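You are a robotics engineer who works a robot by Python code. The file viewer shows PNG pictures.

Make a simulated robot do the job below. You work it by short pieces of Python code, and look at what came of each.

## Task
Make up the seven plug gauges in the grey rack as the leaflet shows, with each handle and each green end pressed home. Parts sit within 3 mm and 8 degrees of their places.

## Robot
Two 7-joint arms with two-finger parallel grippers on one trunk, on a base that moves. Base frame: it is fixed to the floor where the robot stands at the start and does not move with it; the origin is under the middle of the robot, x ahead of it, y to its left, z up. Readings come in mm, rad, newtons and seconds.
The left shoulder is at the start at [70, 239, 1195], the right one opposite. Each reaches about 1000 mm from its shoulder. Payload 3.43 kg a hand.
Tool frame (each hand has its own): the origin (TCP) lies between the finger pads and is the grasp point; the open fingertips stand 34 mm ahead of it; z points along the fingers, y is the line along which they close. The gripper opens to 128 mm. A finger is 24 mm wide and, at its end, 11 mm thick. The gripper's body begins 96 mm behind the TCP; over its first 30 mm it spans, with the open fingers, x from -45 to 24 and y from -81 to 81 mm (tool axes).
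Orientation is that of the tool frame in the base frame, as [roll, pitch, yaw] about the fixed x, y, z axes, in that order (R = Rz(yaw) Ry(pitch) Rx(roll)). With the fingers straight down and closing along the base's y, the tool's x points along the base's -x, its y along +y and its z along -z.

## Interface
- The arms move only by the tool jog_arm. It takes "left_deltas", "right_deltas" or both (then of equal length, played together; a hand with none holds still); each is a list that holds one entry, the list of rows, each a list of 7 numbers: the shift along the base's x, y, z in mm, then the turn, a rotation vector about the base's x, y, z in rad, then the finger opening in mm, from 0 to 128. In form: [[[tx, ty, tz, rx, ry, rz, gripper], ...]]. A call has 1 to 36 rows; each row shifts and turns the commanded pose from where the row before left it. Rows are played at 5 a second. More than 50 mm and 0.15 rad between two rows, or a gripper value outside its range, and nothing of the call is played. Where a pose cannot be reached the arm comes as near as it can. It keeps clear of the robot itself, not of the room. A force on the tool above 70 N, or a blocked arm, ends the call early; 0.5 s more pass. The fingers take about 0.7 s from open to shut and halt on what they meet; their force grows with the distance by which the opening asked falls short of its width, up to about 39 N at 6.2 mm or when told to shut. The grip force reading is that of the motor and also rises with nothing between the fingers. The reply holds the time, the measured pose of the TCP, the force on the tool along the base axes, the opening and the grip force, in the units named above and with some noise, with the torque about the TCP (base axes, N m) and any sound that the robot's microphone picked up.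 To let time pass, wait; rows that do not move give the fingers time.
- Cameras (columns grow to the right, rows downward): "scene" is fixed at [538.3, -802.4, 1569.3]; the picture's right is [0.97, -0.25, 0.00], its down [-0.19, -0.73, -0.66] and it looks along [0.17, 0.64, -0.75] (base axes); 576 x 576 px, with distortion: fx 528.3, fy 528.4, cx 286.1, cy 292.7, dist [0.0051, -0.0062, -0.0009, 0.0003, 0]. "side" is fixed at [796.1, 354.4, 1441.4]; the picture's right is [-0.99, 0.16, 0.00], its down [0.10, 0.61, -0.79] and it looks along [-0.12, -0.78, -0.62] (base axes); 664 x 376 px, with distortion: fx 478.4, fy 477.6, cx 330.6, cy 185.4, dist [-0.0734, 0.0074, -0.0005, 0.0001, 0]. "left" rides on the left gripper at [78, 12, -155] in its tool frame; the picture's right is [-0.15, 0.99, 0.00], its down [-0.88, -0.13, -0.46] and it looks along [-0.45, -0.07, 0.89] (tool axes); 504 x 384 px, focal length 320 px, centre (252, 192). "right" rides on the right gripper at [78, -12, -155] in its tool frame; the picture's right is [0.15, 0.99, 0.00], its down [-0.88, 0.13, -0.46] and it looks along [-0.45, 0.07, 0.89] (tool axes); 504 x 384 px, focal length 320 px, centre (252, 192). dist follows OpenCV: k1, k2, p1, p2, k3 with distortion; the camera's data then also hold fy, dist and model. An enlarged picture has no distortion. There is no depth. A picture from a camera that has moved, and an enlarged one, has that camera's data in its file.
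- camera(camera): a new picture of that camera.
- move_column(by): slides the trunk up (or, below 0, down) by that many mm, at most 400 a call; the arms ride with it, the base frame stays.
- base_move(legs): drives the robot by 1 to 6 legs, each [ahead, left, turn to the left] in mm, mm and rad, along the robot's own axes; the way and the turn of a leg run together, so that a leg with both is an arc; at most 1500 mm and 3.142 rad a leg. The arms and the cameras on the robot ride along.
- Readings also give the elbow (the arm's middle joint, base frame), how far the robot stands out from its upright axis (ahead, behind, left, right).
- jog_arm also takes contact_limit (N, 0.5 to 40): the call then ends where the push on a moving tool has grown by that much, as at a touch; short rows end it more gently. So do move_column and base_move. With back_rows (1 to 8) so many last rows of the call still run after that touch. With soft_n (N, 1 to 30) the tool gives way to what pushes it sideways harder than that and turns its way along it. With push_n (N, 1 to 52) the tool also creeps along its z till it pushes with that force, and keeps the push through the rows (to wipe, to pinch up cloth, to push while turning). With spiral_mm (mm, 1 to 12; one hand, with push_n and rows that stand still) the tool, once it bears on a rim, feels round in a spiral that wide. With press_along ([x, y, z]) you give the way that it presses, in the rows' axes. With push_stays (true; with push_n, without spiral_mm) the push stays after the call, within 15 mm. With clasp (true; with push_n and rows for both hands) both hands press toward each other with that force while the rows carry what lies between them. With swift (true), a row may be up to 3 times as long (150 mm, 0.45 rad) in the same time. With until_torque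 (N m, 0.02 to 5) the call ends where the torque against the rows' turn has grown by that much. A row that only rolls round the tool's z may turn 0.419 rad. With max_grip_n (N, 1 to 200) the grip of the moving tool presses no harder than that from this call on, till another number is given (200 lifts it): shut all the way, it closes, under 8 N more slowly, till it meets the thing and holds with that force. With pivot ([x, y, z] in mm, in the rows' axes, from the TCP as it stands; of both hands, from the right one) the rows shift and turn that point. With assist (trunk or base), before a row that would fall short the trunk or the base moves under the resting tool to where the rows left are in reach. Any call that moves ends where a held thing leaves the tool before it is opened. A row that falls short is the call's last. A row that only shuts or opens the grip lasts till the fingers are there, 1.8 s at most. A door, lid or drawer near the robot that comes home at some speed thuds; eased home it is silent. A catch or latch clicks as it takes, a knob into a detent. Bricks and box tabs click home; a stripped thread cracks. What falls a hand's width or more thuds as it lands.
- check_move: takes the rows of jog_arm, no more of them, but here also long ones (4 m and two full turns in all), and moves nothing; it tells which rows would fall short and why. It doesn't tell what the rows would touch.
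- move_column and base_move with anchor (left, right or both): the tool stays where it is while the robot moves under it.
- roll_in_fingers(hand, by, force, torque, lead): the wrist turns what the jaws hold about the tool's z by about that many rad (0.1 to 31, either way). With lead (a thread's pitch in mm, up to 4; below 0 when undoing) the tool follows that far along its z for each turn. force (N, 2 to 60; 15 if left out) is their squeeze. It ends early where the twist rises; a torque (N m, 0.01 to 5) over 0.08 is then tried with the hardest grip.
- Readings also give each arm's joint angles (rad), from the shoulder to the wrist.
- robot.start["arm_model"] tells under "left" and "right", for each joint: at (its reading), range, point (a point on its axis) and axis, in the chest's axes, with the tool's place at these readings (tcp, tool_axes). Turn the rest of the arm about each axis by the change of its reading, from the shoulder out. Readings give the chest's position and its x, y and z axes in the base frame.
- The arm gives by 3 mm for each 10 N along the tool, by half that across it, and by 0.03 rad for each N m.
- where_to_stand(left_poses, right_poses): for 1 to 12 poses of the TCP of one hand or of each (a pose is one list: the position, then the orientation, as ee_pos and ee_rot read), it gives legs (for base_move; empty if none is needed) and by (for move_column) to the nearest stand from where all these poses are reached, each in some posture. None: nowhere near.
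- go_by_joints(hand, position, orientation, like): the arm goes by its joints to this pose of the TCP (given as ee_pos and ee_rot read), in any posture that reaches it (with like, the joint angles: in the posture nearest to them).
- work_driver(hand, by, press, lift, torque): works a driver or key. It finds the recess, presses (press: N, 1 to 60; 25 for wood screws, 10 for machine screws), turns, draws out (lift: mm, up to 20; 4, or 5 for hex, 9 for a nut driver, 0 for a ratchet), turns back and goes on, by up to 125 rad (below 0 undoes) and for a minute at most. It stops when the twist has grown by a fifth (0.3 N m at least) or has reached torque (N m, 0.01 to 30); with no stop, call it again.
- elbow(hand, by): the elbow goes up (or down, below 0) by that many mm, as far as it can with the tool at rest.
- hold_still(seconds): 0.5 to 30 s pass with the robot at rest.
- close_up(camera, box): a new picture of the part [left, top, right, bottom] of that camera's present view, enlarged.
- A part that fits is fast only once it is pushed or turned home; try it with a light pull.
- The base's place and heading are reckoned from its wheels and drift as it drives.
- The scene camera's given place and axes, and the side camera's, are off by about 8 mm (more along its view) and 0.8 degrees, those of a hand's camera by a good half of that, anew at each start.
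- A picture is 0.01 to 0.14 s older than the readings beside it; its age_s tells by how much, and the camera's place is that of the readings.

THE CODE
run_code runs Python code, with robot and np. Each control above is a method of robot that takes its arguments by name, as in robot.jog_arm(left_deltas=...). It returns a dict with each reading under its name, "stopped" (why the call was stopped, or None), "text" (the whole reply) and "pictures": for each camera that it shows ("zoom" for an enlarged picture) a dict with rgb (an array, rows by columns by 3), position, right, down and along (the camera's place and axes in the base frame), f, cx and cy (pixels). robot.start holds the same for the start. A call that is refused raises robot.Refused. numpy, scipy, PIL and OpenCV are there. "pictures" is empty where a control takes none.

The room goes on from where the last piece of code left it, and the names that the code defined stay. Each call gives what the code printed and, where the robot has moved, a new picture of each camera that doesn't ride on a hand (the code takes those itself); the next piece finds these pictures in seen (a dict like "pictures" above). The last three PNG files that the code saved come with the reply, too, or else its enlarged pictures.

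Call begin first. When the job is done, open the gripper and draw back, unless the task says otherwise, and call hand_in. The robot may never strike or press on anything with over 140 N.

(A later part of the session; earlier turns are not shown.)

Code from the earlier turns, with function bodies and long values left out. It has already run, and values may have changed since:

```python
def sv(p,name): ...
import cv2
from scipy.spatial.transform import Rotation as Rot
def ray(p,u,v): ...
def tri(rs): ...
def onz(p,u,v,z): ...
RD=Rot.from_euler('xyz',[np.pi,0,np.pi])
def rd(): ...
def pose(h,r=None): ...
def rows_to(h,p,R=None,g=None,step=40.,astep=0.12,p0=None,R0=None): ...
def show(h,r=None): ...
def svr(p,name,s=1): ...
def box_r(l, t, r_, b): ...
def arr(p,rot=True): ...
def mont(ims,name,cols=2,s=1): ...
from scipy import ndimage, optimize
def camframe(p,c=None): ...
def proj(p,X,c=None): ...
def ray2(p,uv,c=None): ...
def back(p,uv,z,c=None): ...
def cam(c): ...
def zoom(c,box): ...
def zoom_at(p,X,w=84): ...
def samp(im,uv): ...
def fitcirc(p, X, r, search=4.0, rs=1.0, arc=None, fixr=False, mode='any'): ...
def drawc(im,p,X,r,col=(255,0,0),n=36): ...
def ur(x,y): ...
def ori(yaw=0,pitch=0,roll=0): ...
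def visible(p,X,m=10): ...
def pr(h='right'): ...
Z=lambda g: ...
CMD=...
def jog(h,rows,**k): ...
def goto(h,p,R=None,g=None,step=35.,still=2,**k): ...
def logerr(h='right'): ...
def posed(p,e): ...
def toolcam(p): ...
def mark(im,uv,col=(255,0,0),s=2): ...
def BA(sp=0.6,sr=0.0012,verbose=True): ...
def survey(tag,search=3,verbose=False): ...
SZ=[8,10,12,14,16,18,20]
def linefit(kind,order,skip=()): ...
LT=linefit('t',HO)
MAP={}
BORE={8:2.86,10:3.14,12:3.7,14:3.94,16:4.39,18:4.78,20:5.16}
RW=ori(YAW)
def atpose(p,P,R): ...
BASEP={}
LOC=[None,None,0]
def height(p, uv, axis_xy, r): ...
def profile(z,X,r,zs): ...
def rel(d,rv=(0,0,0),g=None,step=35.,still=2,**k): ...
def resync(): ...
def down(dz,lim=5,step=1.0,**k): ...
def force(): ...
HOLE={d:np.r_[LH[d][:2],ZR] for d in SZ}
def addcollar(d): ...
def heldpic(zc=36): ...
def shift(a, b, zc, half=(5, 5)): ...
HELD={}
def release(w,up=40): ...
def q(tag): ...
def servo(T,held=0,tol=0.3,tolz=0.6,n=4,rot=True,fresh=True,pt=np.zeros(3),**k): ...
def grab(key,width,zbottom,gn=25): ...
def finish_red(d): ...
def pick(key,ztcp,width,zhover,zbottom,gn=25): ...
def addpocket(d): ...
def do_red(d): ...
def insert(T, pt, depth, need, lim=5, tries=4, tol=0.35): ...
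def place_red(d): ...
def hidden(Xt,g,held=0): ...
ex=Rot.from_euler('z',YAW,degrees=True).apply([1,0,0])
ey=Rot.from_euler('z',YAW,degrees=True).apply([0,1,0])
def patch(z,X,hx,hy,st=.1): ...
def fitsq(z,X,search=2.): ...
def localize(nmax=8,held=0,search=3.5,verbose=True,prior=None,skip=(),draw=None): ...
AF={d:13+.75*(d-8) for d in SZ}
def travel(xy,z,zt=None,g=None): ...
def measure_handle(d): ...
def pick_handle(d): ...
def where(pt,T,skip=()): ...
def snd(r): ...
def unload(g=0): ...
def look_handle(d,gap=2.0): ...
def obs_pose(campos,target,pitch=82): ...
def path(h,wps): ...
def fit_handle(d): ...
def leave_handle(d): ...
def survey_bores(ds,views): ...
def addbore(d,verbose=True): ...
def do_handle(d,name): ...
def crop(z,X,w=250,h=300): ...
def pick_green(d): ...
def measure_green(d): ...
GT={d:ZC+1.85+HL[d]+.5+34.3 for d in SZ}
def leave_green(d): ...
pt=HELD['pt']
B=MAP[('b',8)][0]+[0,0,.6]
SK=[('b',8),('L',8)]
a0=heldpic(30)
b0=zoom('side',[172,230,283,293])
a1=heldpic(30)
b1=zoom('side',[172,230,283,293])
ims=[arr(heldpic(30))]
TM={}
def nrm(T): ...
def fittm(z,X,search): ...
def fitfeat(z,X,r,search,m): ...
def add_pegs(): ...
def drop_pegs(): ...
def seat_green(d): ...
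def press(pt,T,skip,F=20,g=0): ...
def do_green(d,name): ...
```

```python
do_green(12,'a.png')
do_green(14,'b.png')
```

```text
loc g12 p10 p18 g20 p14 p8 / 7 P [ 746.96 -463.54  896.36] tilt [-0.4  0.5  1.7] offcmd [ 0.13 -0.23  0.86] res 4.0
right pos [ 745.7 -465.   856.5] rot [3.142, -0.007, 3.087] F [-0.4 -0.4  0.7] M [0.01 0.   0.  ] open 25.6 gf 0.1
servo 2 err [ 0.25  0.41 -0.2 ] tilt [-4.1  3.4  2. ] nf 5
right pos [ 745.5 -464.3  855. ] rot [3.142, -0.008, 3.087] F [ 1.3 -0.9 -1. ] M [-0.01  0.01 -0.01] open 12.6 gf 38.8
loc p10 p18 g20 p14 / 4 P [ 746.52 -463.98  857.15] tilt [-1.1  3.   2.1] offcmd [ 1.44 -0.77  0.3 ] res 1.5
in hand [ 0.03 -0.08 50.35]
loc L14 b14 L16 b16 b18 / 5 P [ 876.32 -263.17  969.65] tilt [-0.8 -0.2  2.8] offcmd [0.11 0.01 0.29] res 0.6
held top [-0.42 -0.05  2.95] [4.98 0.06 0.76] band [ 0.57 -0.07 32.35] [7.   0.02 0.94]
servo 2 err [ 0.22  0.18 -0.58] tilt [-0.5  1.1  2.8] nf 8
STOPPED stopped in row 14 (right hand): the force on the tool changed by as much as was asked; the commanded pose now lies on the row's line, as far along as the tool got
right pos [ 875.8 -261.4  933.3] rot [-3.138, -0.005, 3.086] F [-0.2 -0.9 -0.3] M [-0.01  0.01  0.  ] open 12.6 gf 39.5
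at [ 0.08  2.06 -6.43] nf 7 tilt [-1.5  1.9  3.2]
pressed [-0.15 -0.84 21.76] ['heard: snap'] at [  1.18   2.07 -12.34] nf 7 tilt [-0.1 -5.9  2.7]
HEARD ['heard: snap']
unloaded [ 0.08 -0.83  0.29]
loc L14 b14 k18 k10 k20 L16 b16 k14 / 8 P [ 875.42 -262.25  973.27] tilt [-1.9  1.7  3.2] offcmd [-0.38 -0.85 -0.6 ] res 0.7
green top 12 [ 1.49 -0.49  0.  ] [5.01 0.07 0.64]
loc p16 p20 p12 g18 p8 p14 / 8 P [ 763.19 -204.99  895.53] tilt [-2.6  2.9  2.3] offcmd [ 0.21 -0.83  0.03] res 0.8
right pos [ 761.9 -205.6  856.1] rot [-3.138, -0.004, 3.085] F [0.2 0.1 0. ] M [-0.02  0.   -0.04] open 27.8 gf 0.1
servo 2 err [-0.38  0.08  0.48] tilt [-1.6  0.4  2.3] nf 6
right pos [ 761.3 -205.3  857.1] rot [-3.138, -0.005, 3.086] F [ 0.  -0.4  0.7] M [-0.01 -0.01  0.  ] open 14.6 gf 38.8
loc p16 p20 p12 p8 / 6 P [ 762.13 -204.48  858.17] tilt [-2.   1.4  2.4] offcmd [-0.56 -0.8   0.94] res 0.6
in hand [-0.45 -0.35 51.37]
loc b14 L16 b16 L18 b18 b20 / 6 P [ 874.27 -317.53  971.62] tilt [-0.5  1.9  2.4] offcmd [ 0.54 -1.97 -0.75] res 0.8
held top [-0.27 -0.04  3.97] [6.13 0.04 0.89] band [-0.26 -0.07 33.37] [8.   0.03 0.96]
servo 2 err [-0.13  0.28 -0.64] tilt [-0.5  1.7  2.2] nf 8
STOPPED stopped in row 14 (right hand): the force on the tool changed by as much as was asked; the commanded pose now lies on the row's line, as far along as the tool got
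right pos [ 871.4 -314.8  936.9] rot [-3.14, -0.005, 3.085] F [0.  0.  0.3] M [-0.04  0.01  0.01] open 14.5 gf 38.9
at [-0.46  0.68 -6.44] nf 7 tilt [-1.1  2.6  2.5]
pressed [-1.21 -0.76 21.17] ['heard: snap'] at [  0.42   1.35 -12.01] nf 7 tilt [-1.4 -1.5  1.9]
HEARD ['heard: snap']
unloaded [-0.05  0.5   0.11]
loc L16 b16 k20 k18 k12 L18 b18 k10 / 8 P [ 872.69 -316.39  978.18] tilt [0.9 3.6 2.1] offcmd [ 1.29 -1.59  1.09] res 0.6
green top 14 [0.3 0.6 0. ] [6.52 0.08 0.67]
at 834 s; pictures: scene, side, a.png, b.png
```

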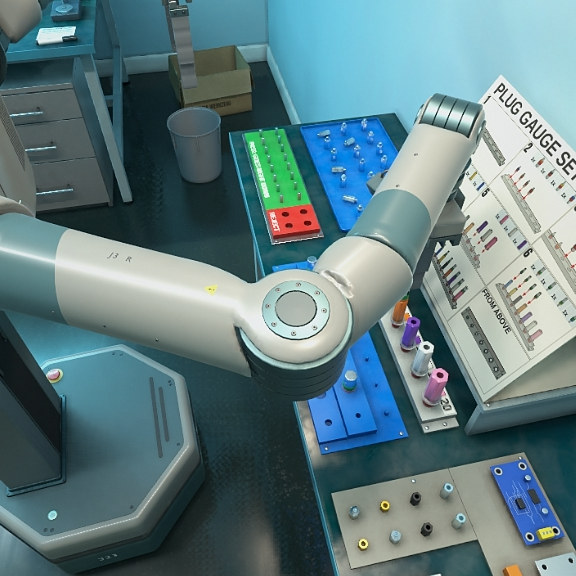

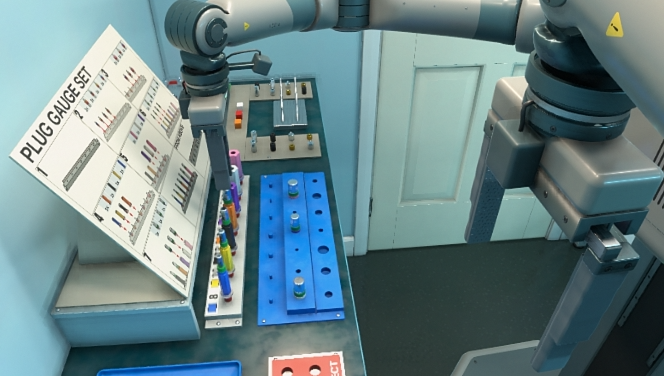

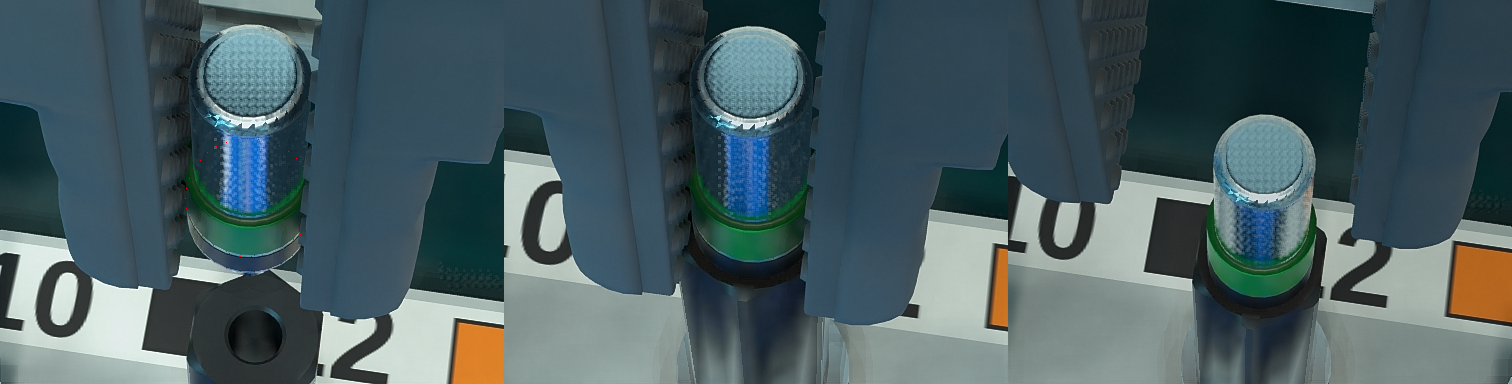

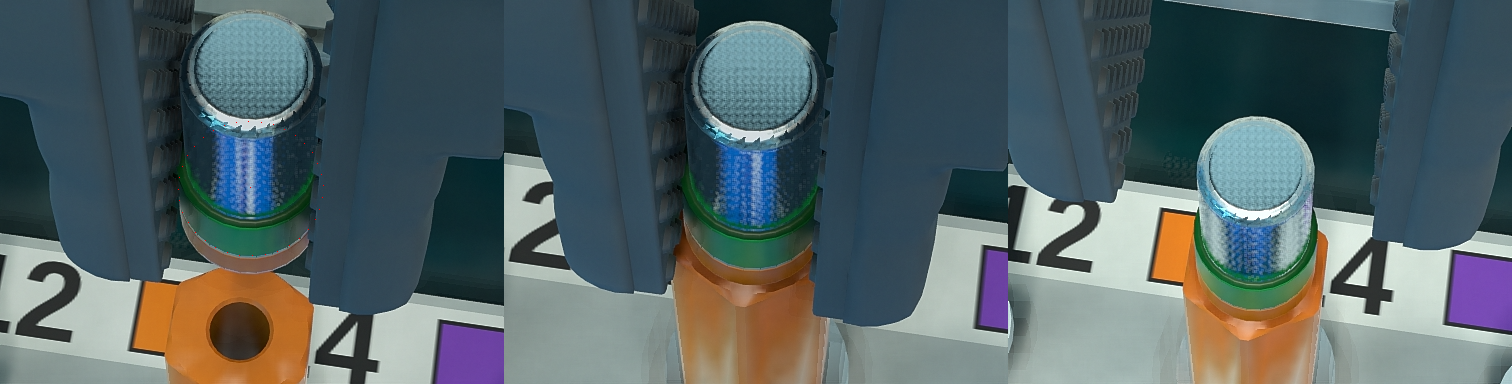

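```python
def do_green(d,name,keep=False):
    pegs={k:v for k,v in MAP.items() if k[0]=='k'}
    drop_pegs();pick_green(d)
    B=MAP[('b',d)][0]+[0,0,.6]
    if keep:MAP.update(pegs)
    travel(B,B[2]+33+HELD['pt'][2]);P,R=localize(held=1);assert LOC[2]>=2
    o,ims=measure_green(d)
    if o[1][3]>.8 and abs(o[1][0][0]-.25-HELD['pt'][0])<.8: HELD['pt'][0]=(HELD['pt'][0]+o[1][0][0]-.25)/2
    add_pegs()
    e,heard=seat_green(d);ims=[ims[1],arr(heldpic(30))]
    ok=bool(heard) and e[2]<-10.5
    if ok: ims.append(arr(leave_green(d)))
    mont(ims,name,3);assert ok
ZT=1010
do_green(16,'a.png')
do_green(18,'b.png')
```

```text
loc p8 p20 p14 p16 p18 p12 / 8 P [ 758.71 -307.69  895.6 ] tilt [-0.5  0.7  1.3] offcmd [2.19 0.13 0.1 ] res 0.3
right pos [ 755.  -309.3  855.3] rot [-3.142, -0.006, 3.087] F [-0.2 -0.1  0.2] M [-0.02  0.01  0.  ] open 29.4 gf 0.0
servo 2 err [0.37 0.07 0.28] tilt [-0.9 -1.9  1.4] nf 6
right pos [ 755.3 -307.6  856.4] rot [-3.142, -0.006, 3.087] F [-0.1  0.3 -0.1] M [-0.02 -0.03  0.01] open 17.0 gf 38.7
loc p8 p20 p14 p16 p18 / 6 P [ 756.58 -308.54  857.62] tilt [-0.   1.7  1.4] offcmd [ 0.68 -1.   -0.35] res 0.3
in hand [ 0.46 -0.11 50.82]
loc b18 L20 b20 / 4 P [ 870.16 -367.79  975.12] tilt [-1.6  2.1  5.9] offcmd [ 0.53 -1.01 -1.71] res 0.8
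held top [ 0.68 -0.07  3.42] [7.12 0.05 0.82] band [ 0.7  -0.02 32.82] [9.   0.04 0.94]
servo 4 err [-0.29 -0.16  0.43] tilt [-1.7  1.   6.2] nf 7
STOPPED stopped in row 15 (right hand): the force on the tool changed by as much as was asked; the commanded pose now lies on the row's line, as far along as the tool got
right pos [ 869.4 -367.1  938.2] rot [3.14, -0.007, 3.077] F [ 0.4 -1.2  0.9] M [-0.02  0.02  0.  ] open 17.0 gf 39.0
at [-0.15  0.28 -6.46] nf 7 tilt [-1.8  2.  -2.3]
pressed [-0.52 -0.7  21.17] ['heard: snap'] at [  0.37   1.02 -12.  ] nf 7 tilt [-1.8 -3.4 -3.1]
HEARD ['heard: snap']
unloaded [0.41 0.49 0.15]
loc b18 k12 k20 k8 L20 b20 k18 / 7 P [ 869.05 -367.48  978.52] tilt [ 0.   3.3 -2.8] offcmd [-0.35 -0.38  0.2 ] res 0.8
green top 16 [ 1.09 -0.02  0.  ] [6.99 0.07 0.7 ]
loc g18 p12 p16 p20 p8 / 5 P [ 765.22 -152.25  895.75] tilt [ 2.6  4.  -6.9] offcmd [-1.    0.08  0.25] res 1.2
right pos [ 765.7 -153.9  857.4] rot [3.142, -0.004, 3.082] F [-0.1  0.   1. ] M [-0.03  0.    0.  ] open 32.1 gf 0.1
servo 4 err [ 0.29 -0.15  0.03] tilt [ 2.8  0.3 -0.5] nf 4
right pos [ 765.4 -153.4  857.1] rot [-3.14, -0.006, 3.082] F [ 0.3 -1.3  0.5] M [ 0.02  0.04 -0.03] open 18.7 gf 39.5
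loc p12 p16 p20 / 3 P [ 765.87 -153.03  857.54] tilt [ 1.6  1.8 -0.7] offcmd [-0.29 -0.23  1.25] res 0.7
in hand [ 0.05 -0.19 50.74]
loc b20 / 1 P [ 865.39 -419.01  979.36] tilt [1.8 1.3 7.1] offcmd [-1.88 -0.33  0.62] res 0.0
Traceback (most recent call last):
  File "code62", line 17, in <module>
    do_green(18,'b.png')
    ~~~~~~~~^^^^^^^^^^^^
  File "code62", line 7, in do_green
    travel(B,B[2]+33+HELD['pt'][2]);P,R=localize(held=1);assert LOC[2]>=2
                                                                ^^^^^^^^^
AssertionError
at 898 s; pictures: scene, side, a.png
```

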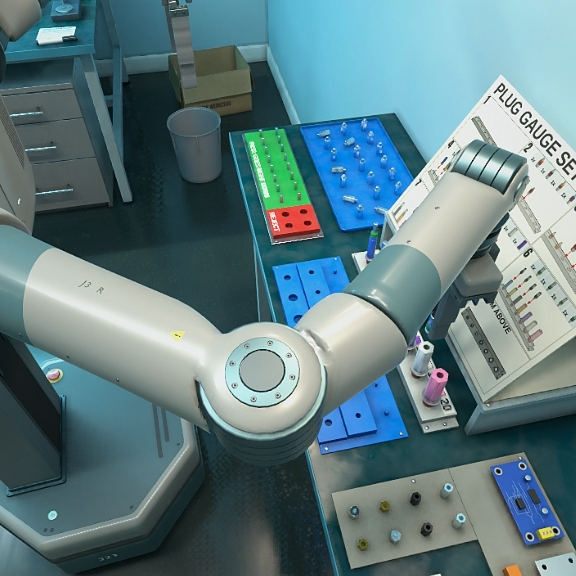

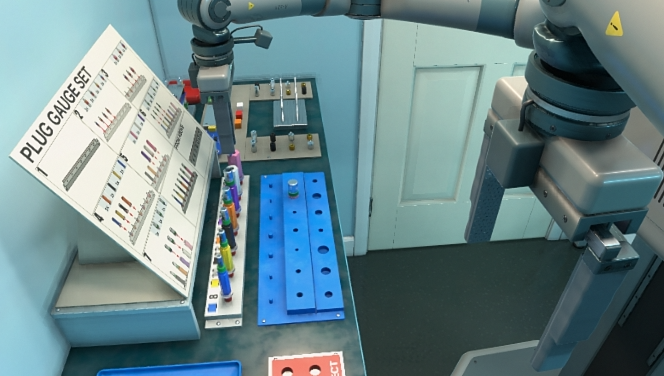

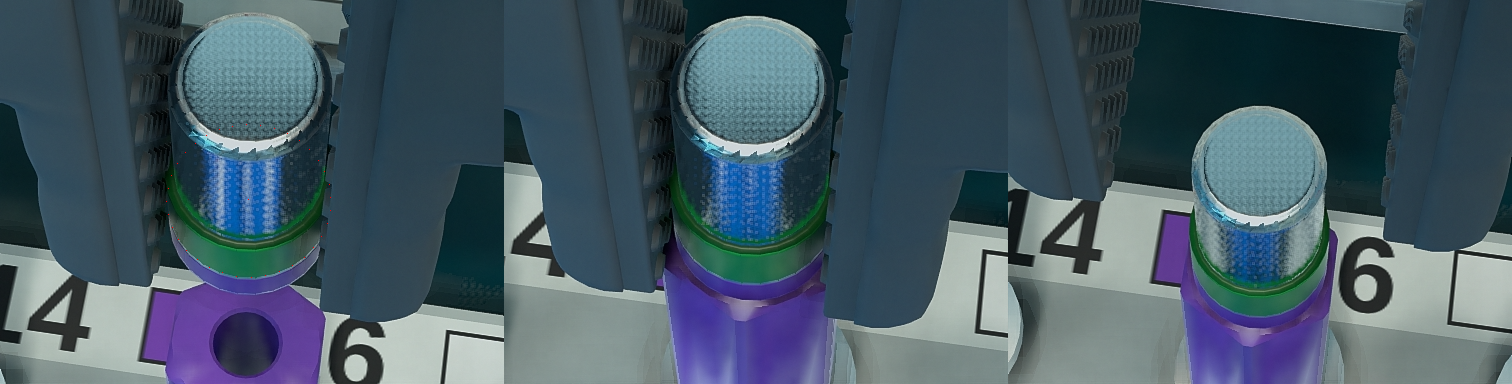

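```python
def restore_pegs(y):
    for d in SZ:
        X=np.r_[LT[d][:2],809.5]
        if tuple(np.round(X,3)) in TM and abs(X[1]-y)<125: MAP[('k',d)]=[X,4.,'tm']
def check_bore(d):
    P,R,_=LOC;X=MAP[('b',d)][0];z=atpose(zoom_at(atpose(BASEP['right'],P,R),X),P,R)
    o=fitcirc(z,X,BORE[d],search=2,rs=.2,mode='dark');print('bore',o[0]-X,np.round(o[1:],2));return o,drawc(arr(z,0).copy(),z,*o[:2])[::-1,::-1]
d=18
restore_pegs(HOLE[d][1]);localize(held=1);o,im=check_bore(d)
om,ims=measure_green(d);mont([im]+ims,'a.png',3)
```

```text
loc b20 k20 / 4 P [ 865.6  -419.14  979.08] tilt [2.7 0.1 4.1] offcmd [-1.67 -0.46  0.33] res 0.4
bore [-0.13  0.07  0.  ] [4.75 0.02 1.  ]
held top [-0.61 -0.08  3.34] [7.99 0.07 0.71] band [ 0.4  -0.12 32.74] [10.    0.05  0.99]
at 898 s; pictures: a.png
```

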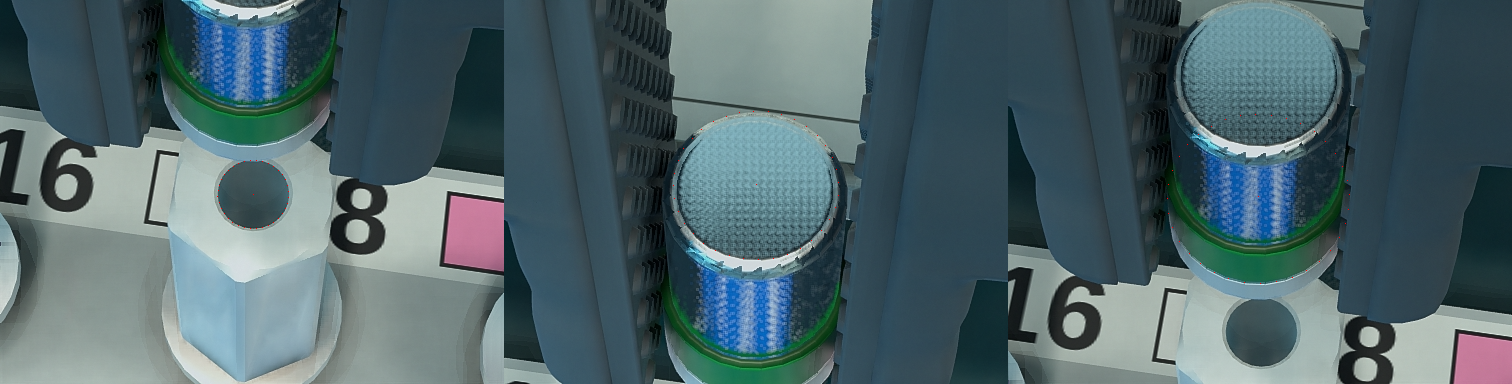

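```python
MAP[('b',18)][0]=o[0].copy();HELD['pt'][0]=0.1
add_pegs()
e,heard=seat_green(18);ims=[arr(heldpic(30))]
ok=bool(heard) and e[2]<-10.5
if ok: ims.append(arr(leave_green(18)))
mont(ims,'a.png',3)
```

```text
servo 6 err [-0.16  0.13 -0.32] tilt [ 2.9 -0.3  4.3] nf 5
STOPPED stopped in row 14 (right hand): the force on the tool changed by as much as was asked; the commanded pose now lies on the row's line, as far along as the tool got
right pos [ 866.5 -419.4  939.9] rot [-3.14, -0.005, 3.083] F [0.2 0.3 0. ] M [ 0.06  0.   -0.01] open 18.7 gf 39.3
at [-0.02  0.5  -6.59] nf 5 tilt [2.9 0.1 4.6]
pressed [-0.16 -1.35 21.06] ['heard: snap'] at [ -0.03   1.17 -12.29] nf 5 tilt [ 0.6 -5.2  3.3]
HEARD ['heard: snap']
unloaded [0.06 0.84 0.97]
loc b20 k8 k16 k12 k20 / 5 P [ 867.24 -420.53  980.09] tilt [5.7 1.2 4.5] offcmd [ 0.74 -1.13 -0.57] res 0.3
green top 18 [ 0.65 -0.11  0.  ] [8.   0.07 0.66]
at 929 s; pictures: scene, side, a.png
```

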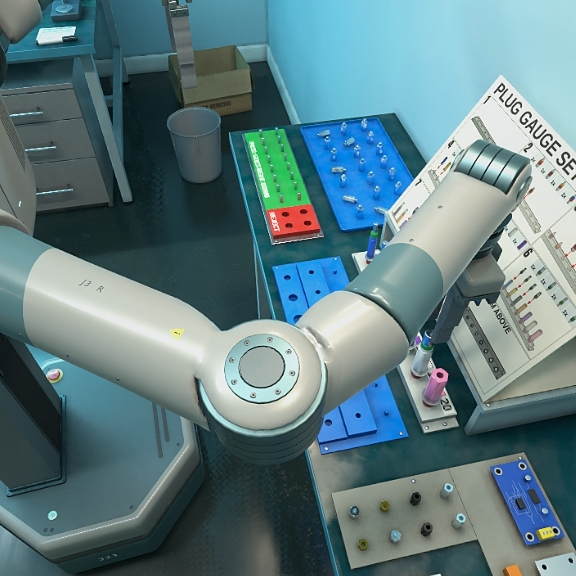

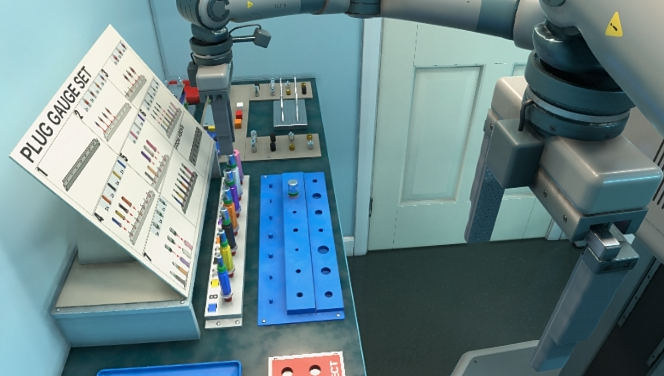

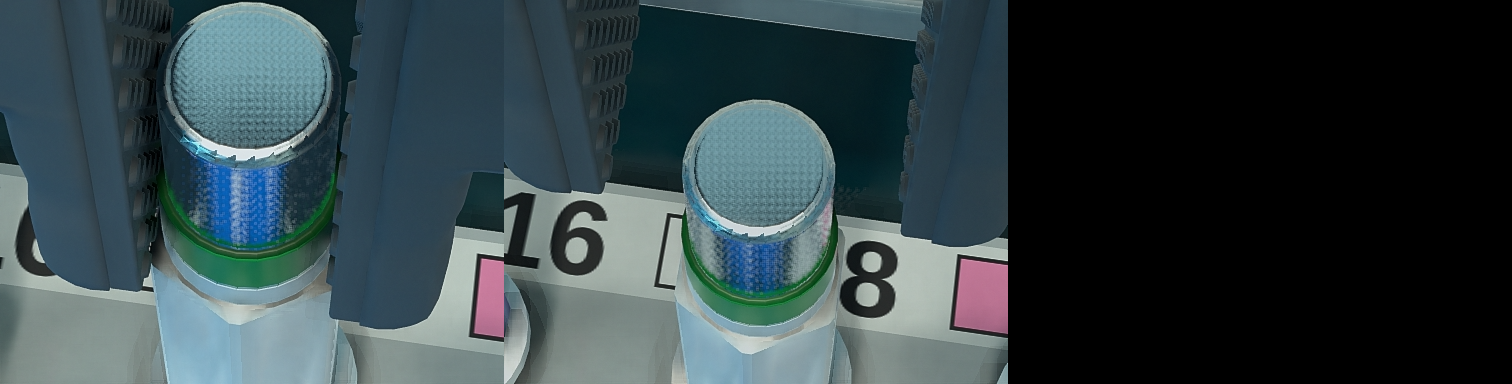

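```python
d=20;B=MAP[('b',d)][0]+[0,0,.6]
travel(B,B[2]+33+50.8,g=34);P,R=localize(nmax=10);print(pose('right')[0])
add_pegs();pegs={k:v for k,v in MAP.items() if k[0]=='k'};print(list(pegs))
drop_pegs();pick_green(d);MAP.update(pegs)
travel(B,B[2]+33+HELD['pt'][2]);P,R=localize(held=1);print(pose('right')[0])
o,im=check_bore(d);om,ims=measure_green(d);mont([im]+ims,'a.png',3)
```

```text
loc b20 k12 k20 / 5 P [ 864.08 -469.34  980.95] tilt [6.3 1.4 2.9] offcmd [-0.02  1.51  0.15] res 0.9
[ 863.4 -468.8  978.7]
[('k', 8), ('k', 12), ('k', 16)]
loc p18 p14 p10 p8 p20 / 6 P [ 750.22 -410.89  894.99] tilt [ 0.1  0.6 -1.4] offcmd [ 0.16  0.59 -0.51] res 0.4
right pos [ 747.3 -411.8  856.2] rot [-3.141, -0.006, 3.081] F [0.2 0.8 0.4] M [-0.01 -0.01 -0.02] open 34.0 gf 0.0
servo 0 err [-0.5   0.04  0.67] tilt [-1.5  2.7 -1.6] nf 5
right pos [ 747.3 -411.9  856.1] rot [-3.141, -0.006, 3.081] F [-0.3  0.  -0.4] M [0.04 0.   0.  ] open 20.8 gf 38.9
loc p18 p14 p10 p8 / 4 P [ 749.01 -412.44  858.03] tilt [ 1.   1.8 -1.4] offcmd [-0.4   0.43  0.02] res 0.4
in hand [-0.64  0.15 51.23]
loc b20 k16 k8 k12 / 4 P [ 864.87 -469.52  981.2 ] tilt [4.6 0.6 3.3] offcmd [ 0.78  1.33 -0.03] res 0.5
[ 864.9 -468.3  980.1]
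bore [0.06 0.05 0.  ] [5.16 0.02 0.96]
held top [-1.08 -0.09  3.83] [8.91 0.07 0.86] band [-0.27 -0.15 33.23] [11.    0.05  0.99]
at 947 s; pictures: scene, side, a.png
```

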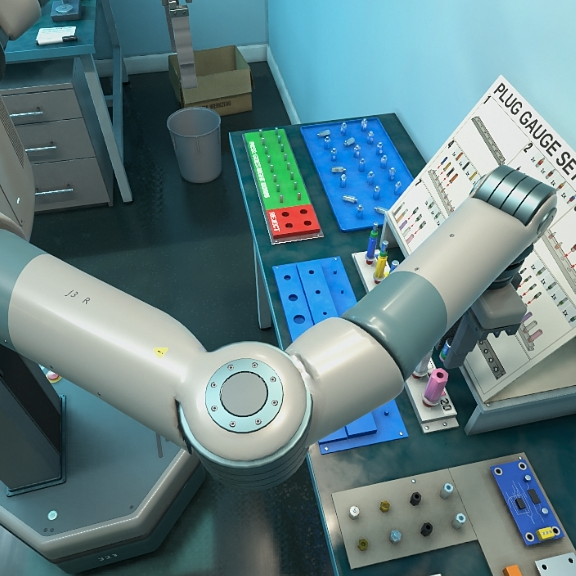

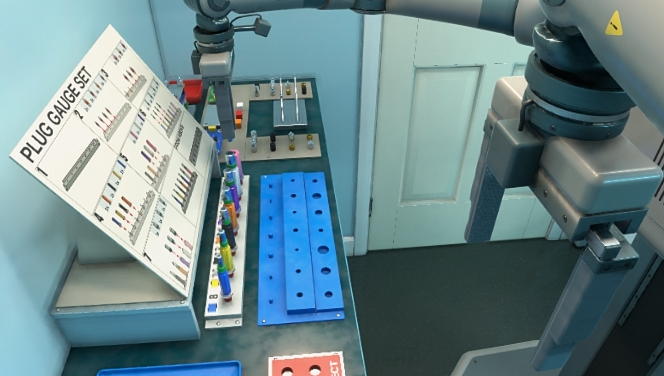

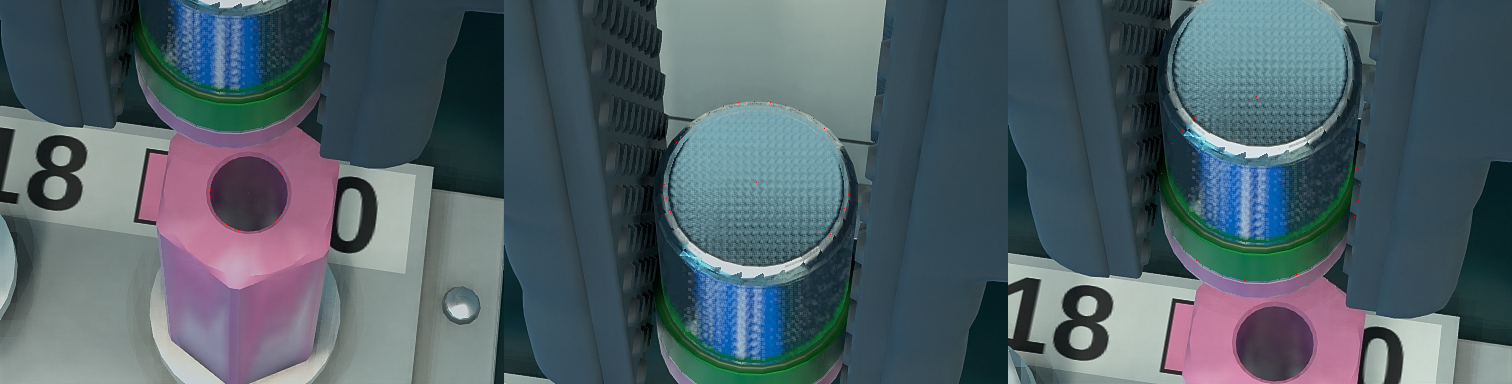

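```python
HELD['pt'][0]=-0.58
e,heard=seat_green(20);ims=[arr(heldpic(30))]
ok=bool(heard) and e[2]<-10.5
if ok: ims.append(arr(leave_green(20)))
mont(ims,'a.png',3)
```

```text
servo 1 err [ 0.36  0.14 -0.12] tilt [3.7 2.  4.1] nf 3
STOPPED stopped in row 13 (right hand): the force on the tool changed by as much as was asked; the commanded pose now lies on the row's line, as far along as the tool got
right pos [ 861.8 -470.3  942.9] rot [3.141, -0.005, 3.083] F [-0.5 -0.4  1.2] M [0.01 0.03 0.02] open 20.8 gf 39.3
at [ 0.45  0.88 -5.01] nf 3 tilt [3.4 0.9 4. ]
pressed [-2.43 -1.55 21.59] ['heard: snap'] at [  1.11   1.51 -10.6 ] nf 3 tilt [-3.7  2.6  2.1]
HEARD ['heard: snap']
unloaded [ 0.89 -0.45  0.75]
loc k16 k8 k12 / 3 P [ 864.24 -471.5   982.65] tilt [3.4 1.5 4.1] offcmd [ 2.44 -1.2  -0.98] res 0.5
green top 20 [1.46 0.47 0.  ] [9.01 0.05 0.7 ]
at 971 s; pictures: scene, side, a.png
```

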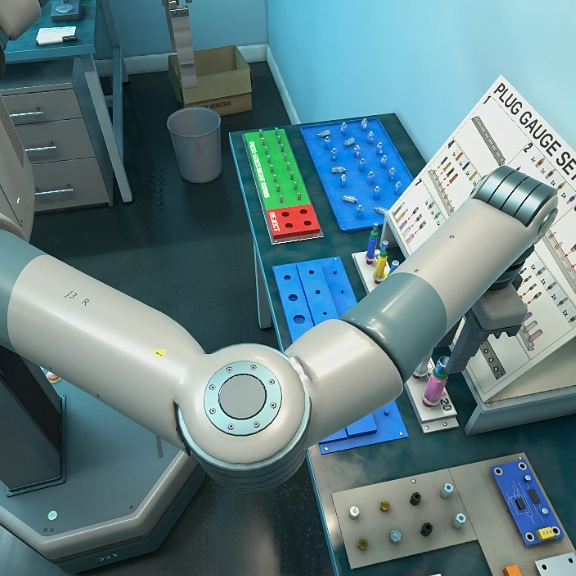

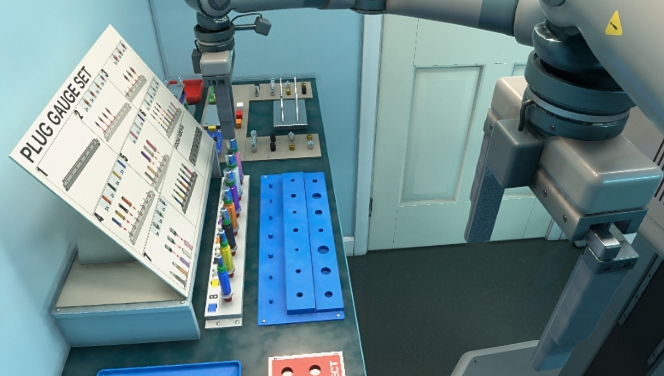

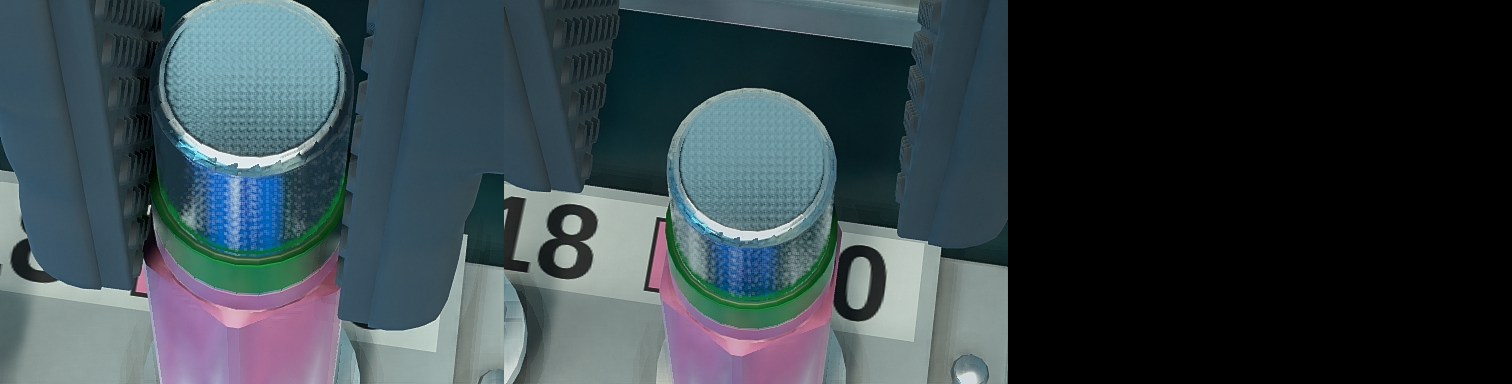

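```python
travel([740,-560],1070,zt=1070,g=128)
tp,Ro=obs_pose([590,-215,897],[873,-315,890],80);print(tp)
w1=[([760,-20,1120],ori(-10,30)),([750,-240,1030],Ro)]
rows=path('left',w1+[(tp,Ro)]);t=robot.check_move(left_deltas=[rows])['text'];print(t)
assert 'every row' in t
jog('left',path('left',w1))
jog('left',rows_to('left',tp,Ro,p0=CMD['left'][0],R0=Ro,step=8)+[Z(128)]*2,contact_limit=6);show('left')
p=cam('left');ims=[]
for d in SZ:
    X=np.r_[HOLE[d][:2],886.5+d-8];ims.append(crop(zoom_at(p,X),X))
mont(ims,'a.png',4,1.5)
tp2=tp-[0,0,45]
jog('left',rows_to('left',tp2,Ro,p0=CMD['left'][0],R0=Ro,step=8)+[Z(128)]*2,contact_limit=6)
p=cam('left');svr(p,'c.png',2);ims=[]
for d in SZ:
    X=np.r_[HOLE[d][:2],830];ims.append(crop(zoom_at(p,X),X))
mont(ims,'b.png',4,1.5)
```

```text
[ 742.7  -281.68  946.9 ]
every row is in reach
left pos [ 743.2 -283.5  946.4] rot [3.114, 1.401, 2.773] F [-0.3 -0.2 -0.2] M [ 0.    0.01 -0.02] open 128.0 gf 0.1
at 985 s; pictures: scene, side, a.png, c.png, b.png
```

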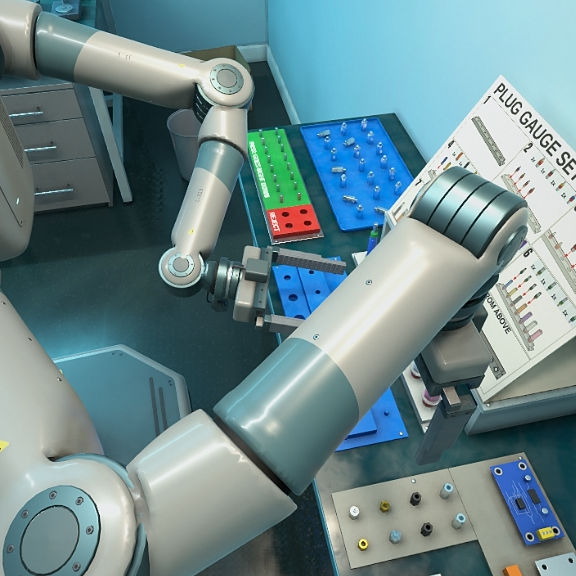

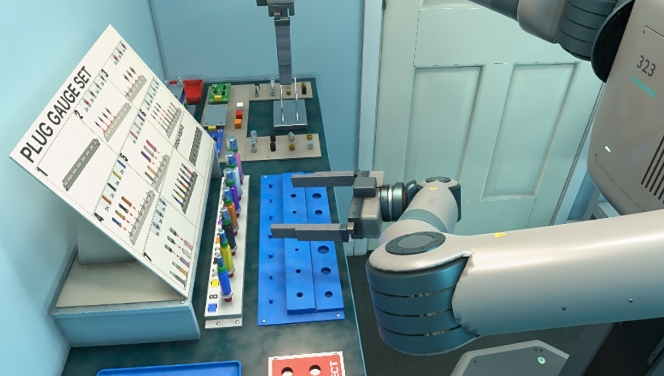

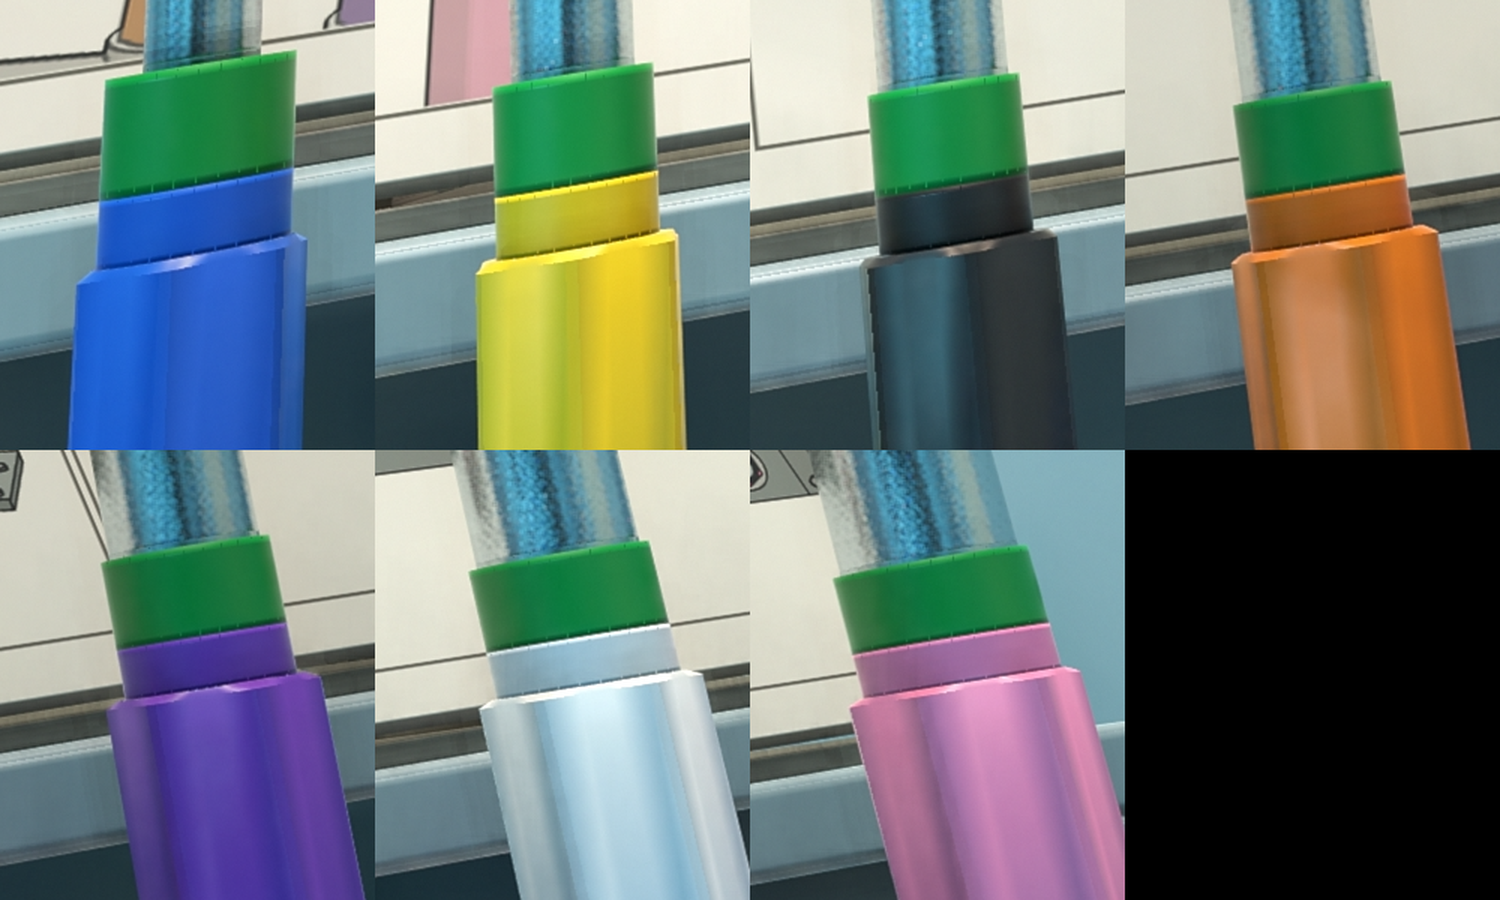

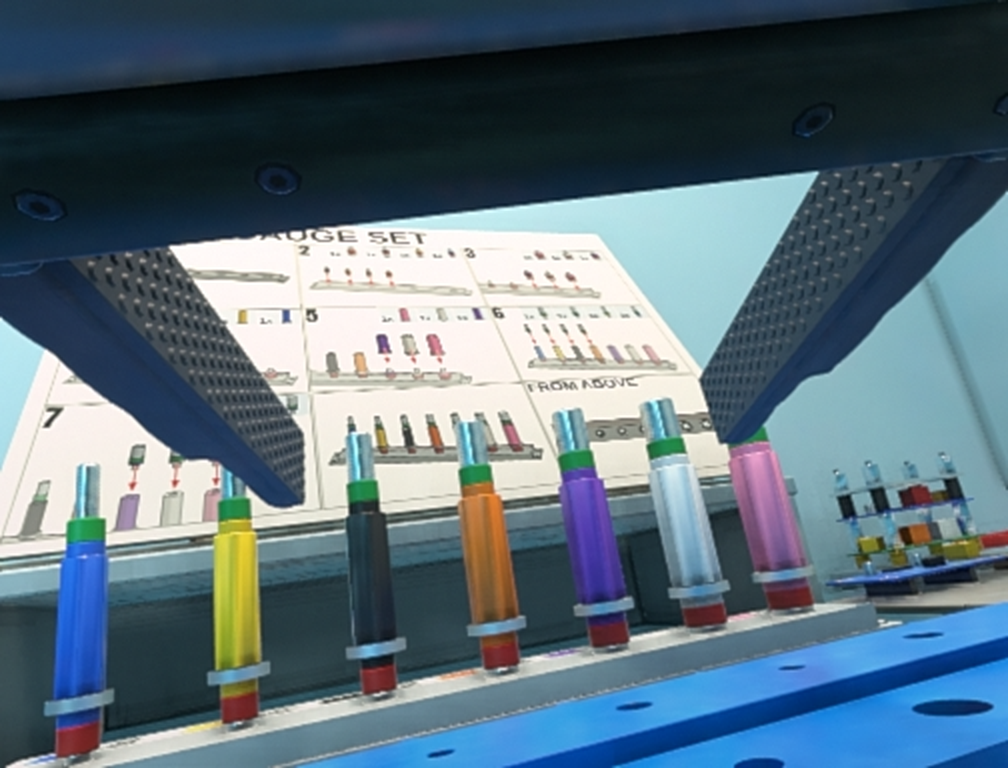

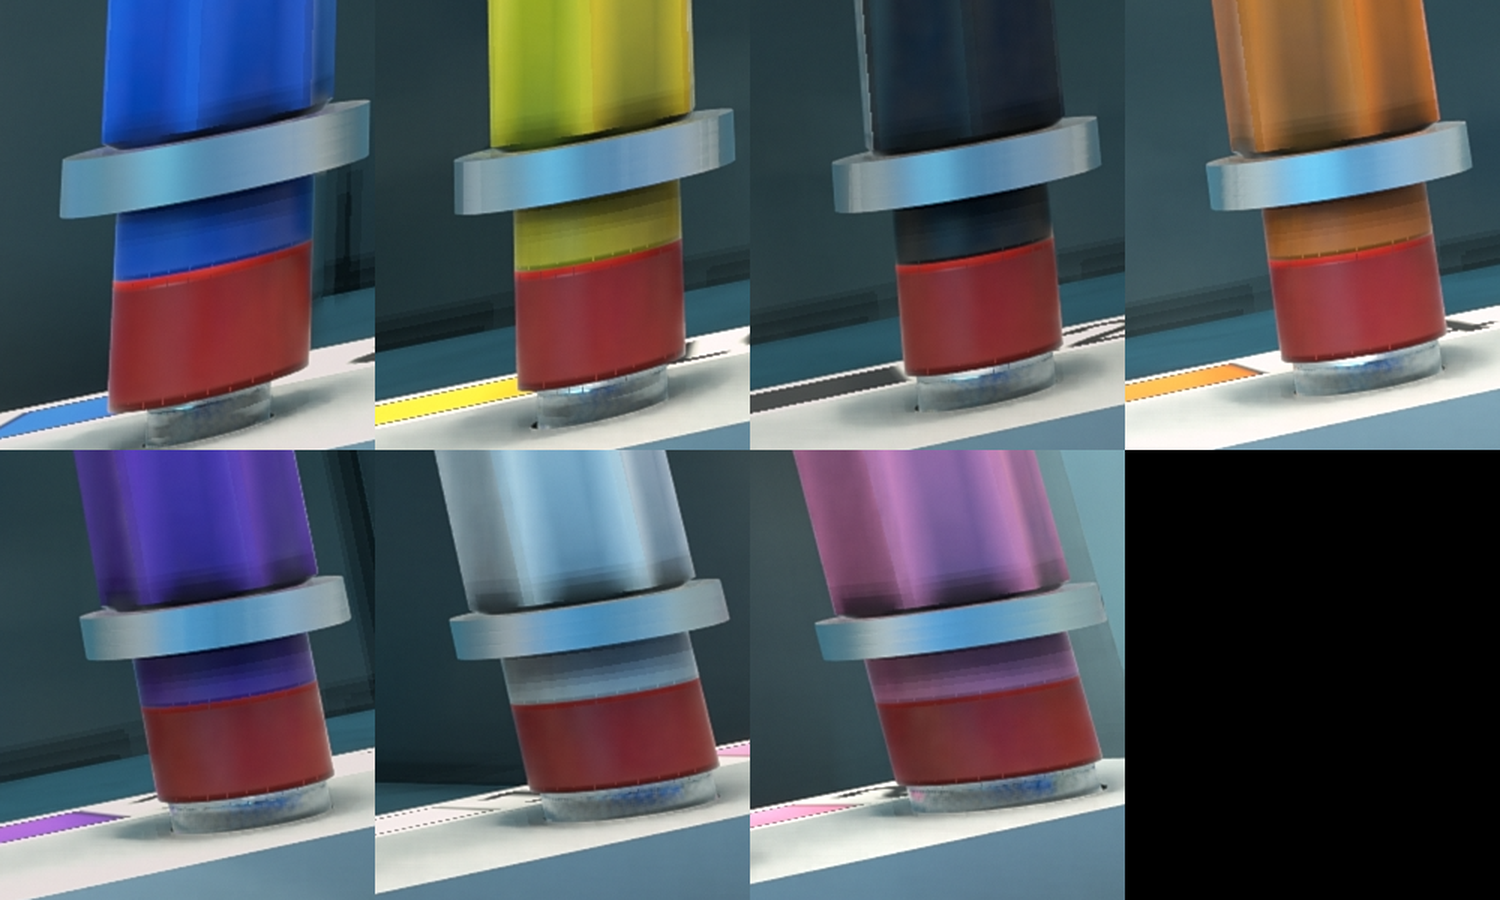

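```python
jog('left',path('left',[([750,-240,1030],Ro),([760,-20,1120],ori(-10,30)),([600,120,1150],RD)]));show('left')
drop_pegs()
for k in [k for k in MAP if k[0]=='g2']:del MAP[k]
SB={d:[] for d in SZ}
for xy in ([790,-420],[795,-340],[800,-270],[805,-190]):
    travel(xy,1040,zt=1040,g=128);P,R=localize(nmax=14);p=atpose(BASEP['right'],P,R)
    for d in SZ:
        X=np.r_[HOLE[d][:2],GT[d]+1]
        if visible(p,X,10):
            z=atpose(zoom_at(p,X),P,R);o=fitcirc(z,X,d/2-.9,search=2.5,rs=.2)
            if o[3]>.55:SB[d].append((ray2(z,proj(z,o[0])),o))
    if xy[1]==-340: top=zoom('right',[130,120,380,310])
for d in SZ:
    if len(SB[d])>1:
        X,e=tri([s[0] for s in SB[d]]);print(d,'tri',X-np.r_[HOLE[d][:2],GT[d]],np.round(e,2),end=' ')
    print(d,'flat',[np.round(s[1][0]-HOLE[d],2)[:2].tolist() for s in SB[d]])
svr(top,'a.png',2)
```

```text
left pos [ 601.5  118.6 1150.9] rot [-3.14, 0.004, 3.137] F [-0.3 -0.7  0.5] M [0.02 0.   0.01] open 128.0 gf 0.1
loc p14 p8 p20 p16 / 4 P [ 790.2  -421.68 1037.82] tilt [ 1.   0.5 -0.4] offcmd [-0.3  -2.48 -0.68] res 0.4
loc L18 p20 p16 p12 / 4 P [ 794.68 -340.27 1038.27] tilt [ 0.1  2.9 -0.9] offcmd [-0.82 -1.07 -0.23] res 0.6
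loc p16 L16 p12 / 3 P [ 800.88 -271.4  1037.46] tilt [ 1.6  1.5 -0.7] offcmd [ 0.38 -2.2  -1.04] res 0.5
loc L12 / 1 P [ 805.35 -190.59 1037.61] tilt [0.5 1.9 7.8] offcmd [-0.15 -1.39 -0.89] res 0.1
8 flat [[-0.08, 0.07]]
10 tri [-0.46 -0.5   2.62] [0.21 0.25 0.05] 10 flat [[0.29, 0.74], [0.75, -0.17], [0.41, -0.54]]
12 tri [-0.19 -0.57  2.26] [0.13 0.11 0.2 ] 12 flat [[0.71, -0.13], [0.62, -0.59], [0.29, -0.8]]
14 tri [-0.74 -0.39  3.65] [0.06 0.06] 14 flat [[0.89, -0.09], [0.69, -0.76]]
16 tri [-0.02 -0.01  1.49] [0.28 0.28] 16 flat [[-0.06, 0.08], [0.58, -0.08]]
18 tri [-0.13  0.05  1.94] [0.04 0.04] 18 flat [[0.46, 0.08], [0.36, -0.2]]
20 tri [-0.05  0.13  2.18] [0.12 0.12] 20 flat [[0.78, -0.08], [0.45, -0.67]]
at 999 s; pictures: scene, side, a.png
```

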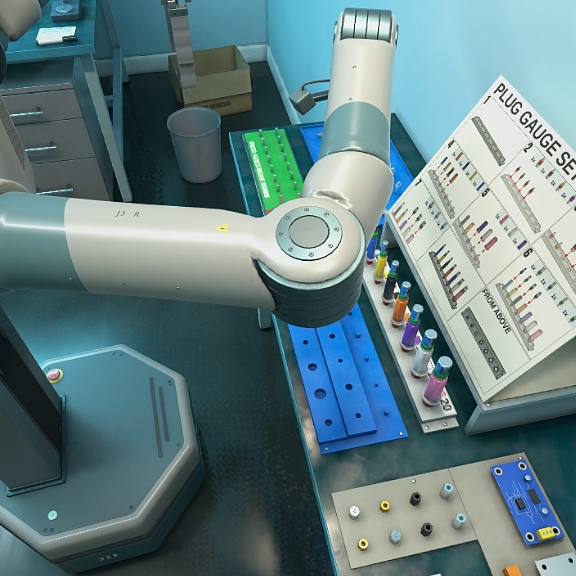

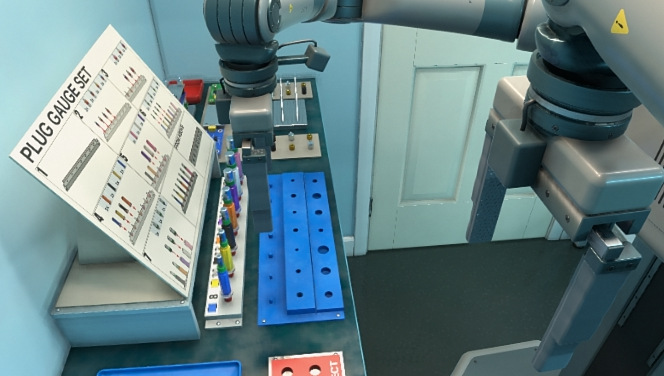

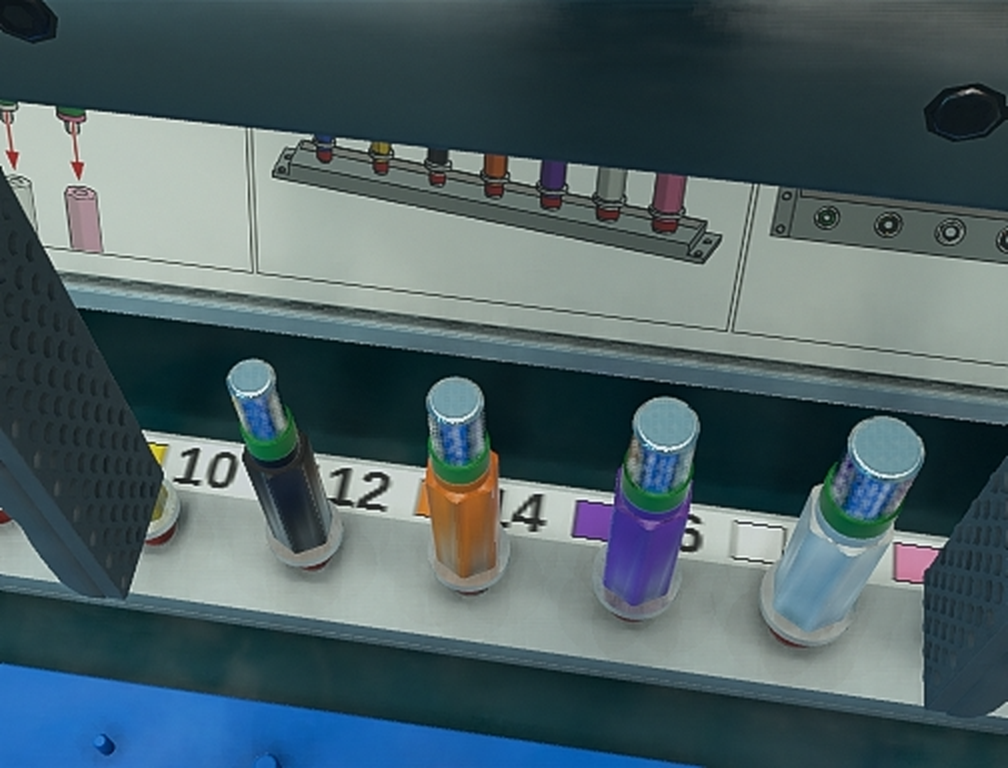

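```python
ims={}
for xy,ds in (([805,-190],(8,10)),([800,-290],(12,14)),([795,-420],(16,18,20))):
    travel(xy,1030,zt=1030,g=128);P,R=localize(nmax=10,verbose=False);p=atpose(BASEP['right'],P,R)
    for d in ds:
        X=np.r_[HOLE[d][:2],862];z=atpose(zoom_at(p,X),P,R);im=arr(z,0).copy()
        for a in (120,180,240):
            e=np.cos(np.radians(a))*ex+np.sin(np.radians(a))*ey
            for h in np.arange(839,884+d-8,5.):mark(im,proj(z,np.r_[HOLE[d][:2],h]+e*AF[d]/np.sqrt(3)),(255,0,0) if d not in(14,20) else (0,0,0),1)
        ims[d]=im[:,127:377][::-1,::-1]
mont([ims[d] for d in SZ],'a.png',4,1.5)
goto('right',[780,-440,1090],still=0);goto('right',[563,-533,1100],RD,g=128,still=3);show('right');show('left')
sv(zoom('scene',[330,200,490,450]),'b.png')
```

```text
right pos [ 564.2 -533.  1096.6] rot [-3.14, -0.008, 3.136] F [-0.1  0.5  0. ] M [ 0.05  0.   -0.02] open 128.0 gf 0.0
left pos [ 601.1  118.8 1150.9] rot [3.141, 0.003, 3.139] F [0.  0.  0.3] M [ 0.    0.   -0.01] open 128.0 gf 0.1
at 1009 s; pictures: scene, side, a.png, b.png
```

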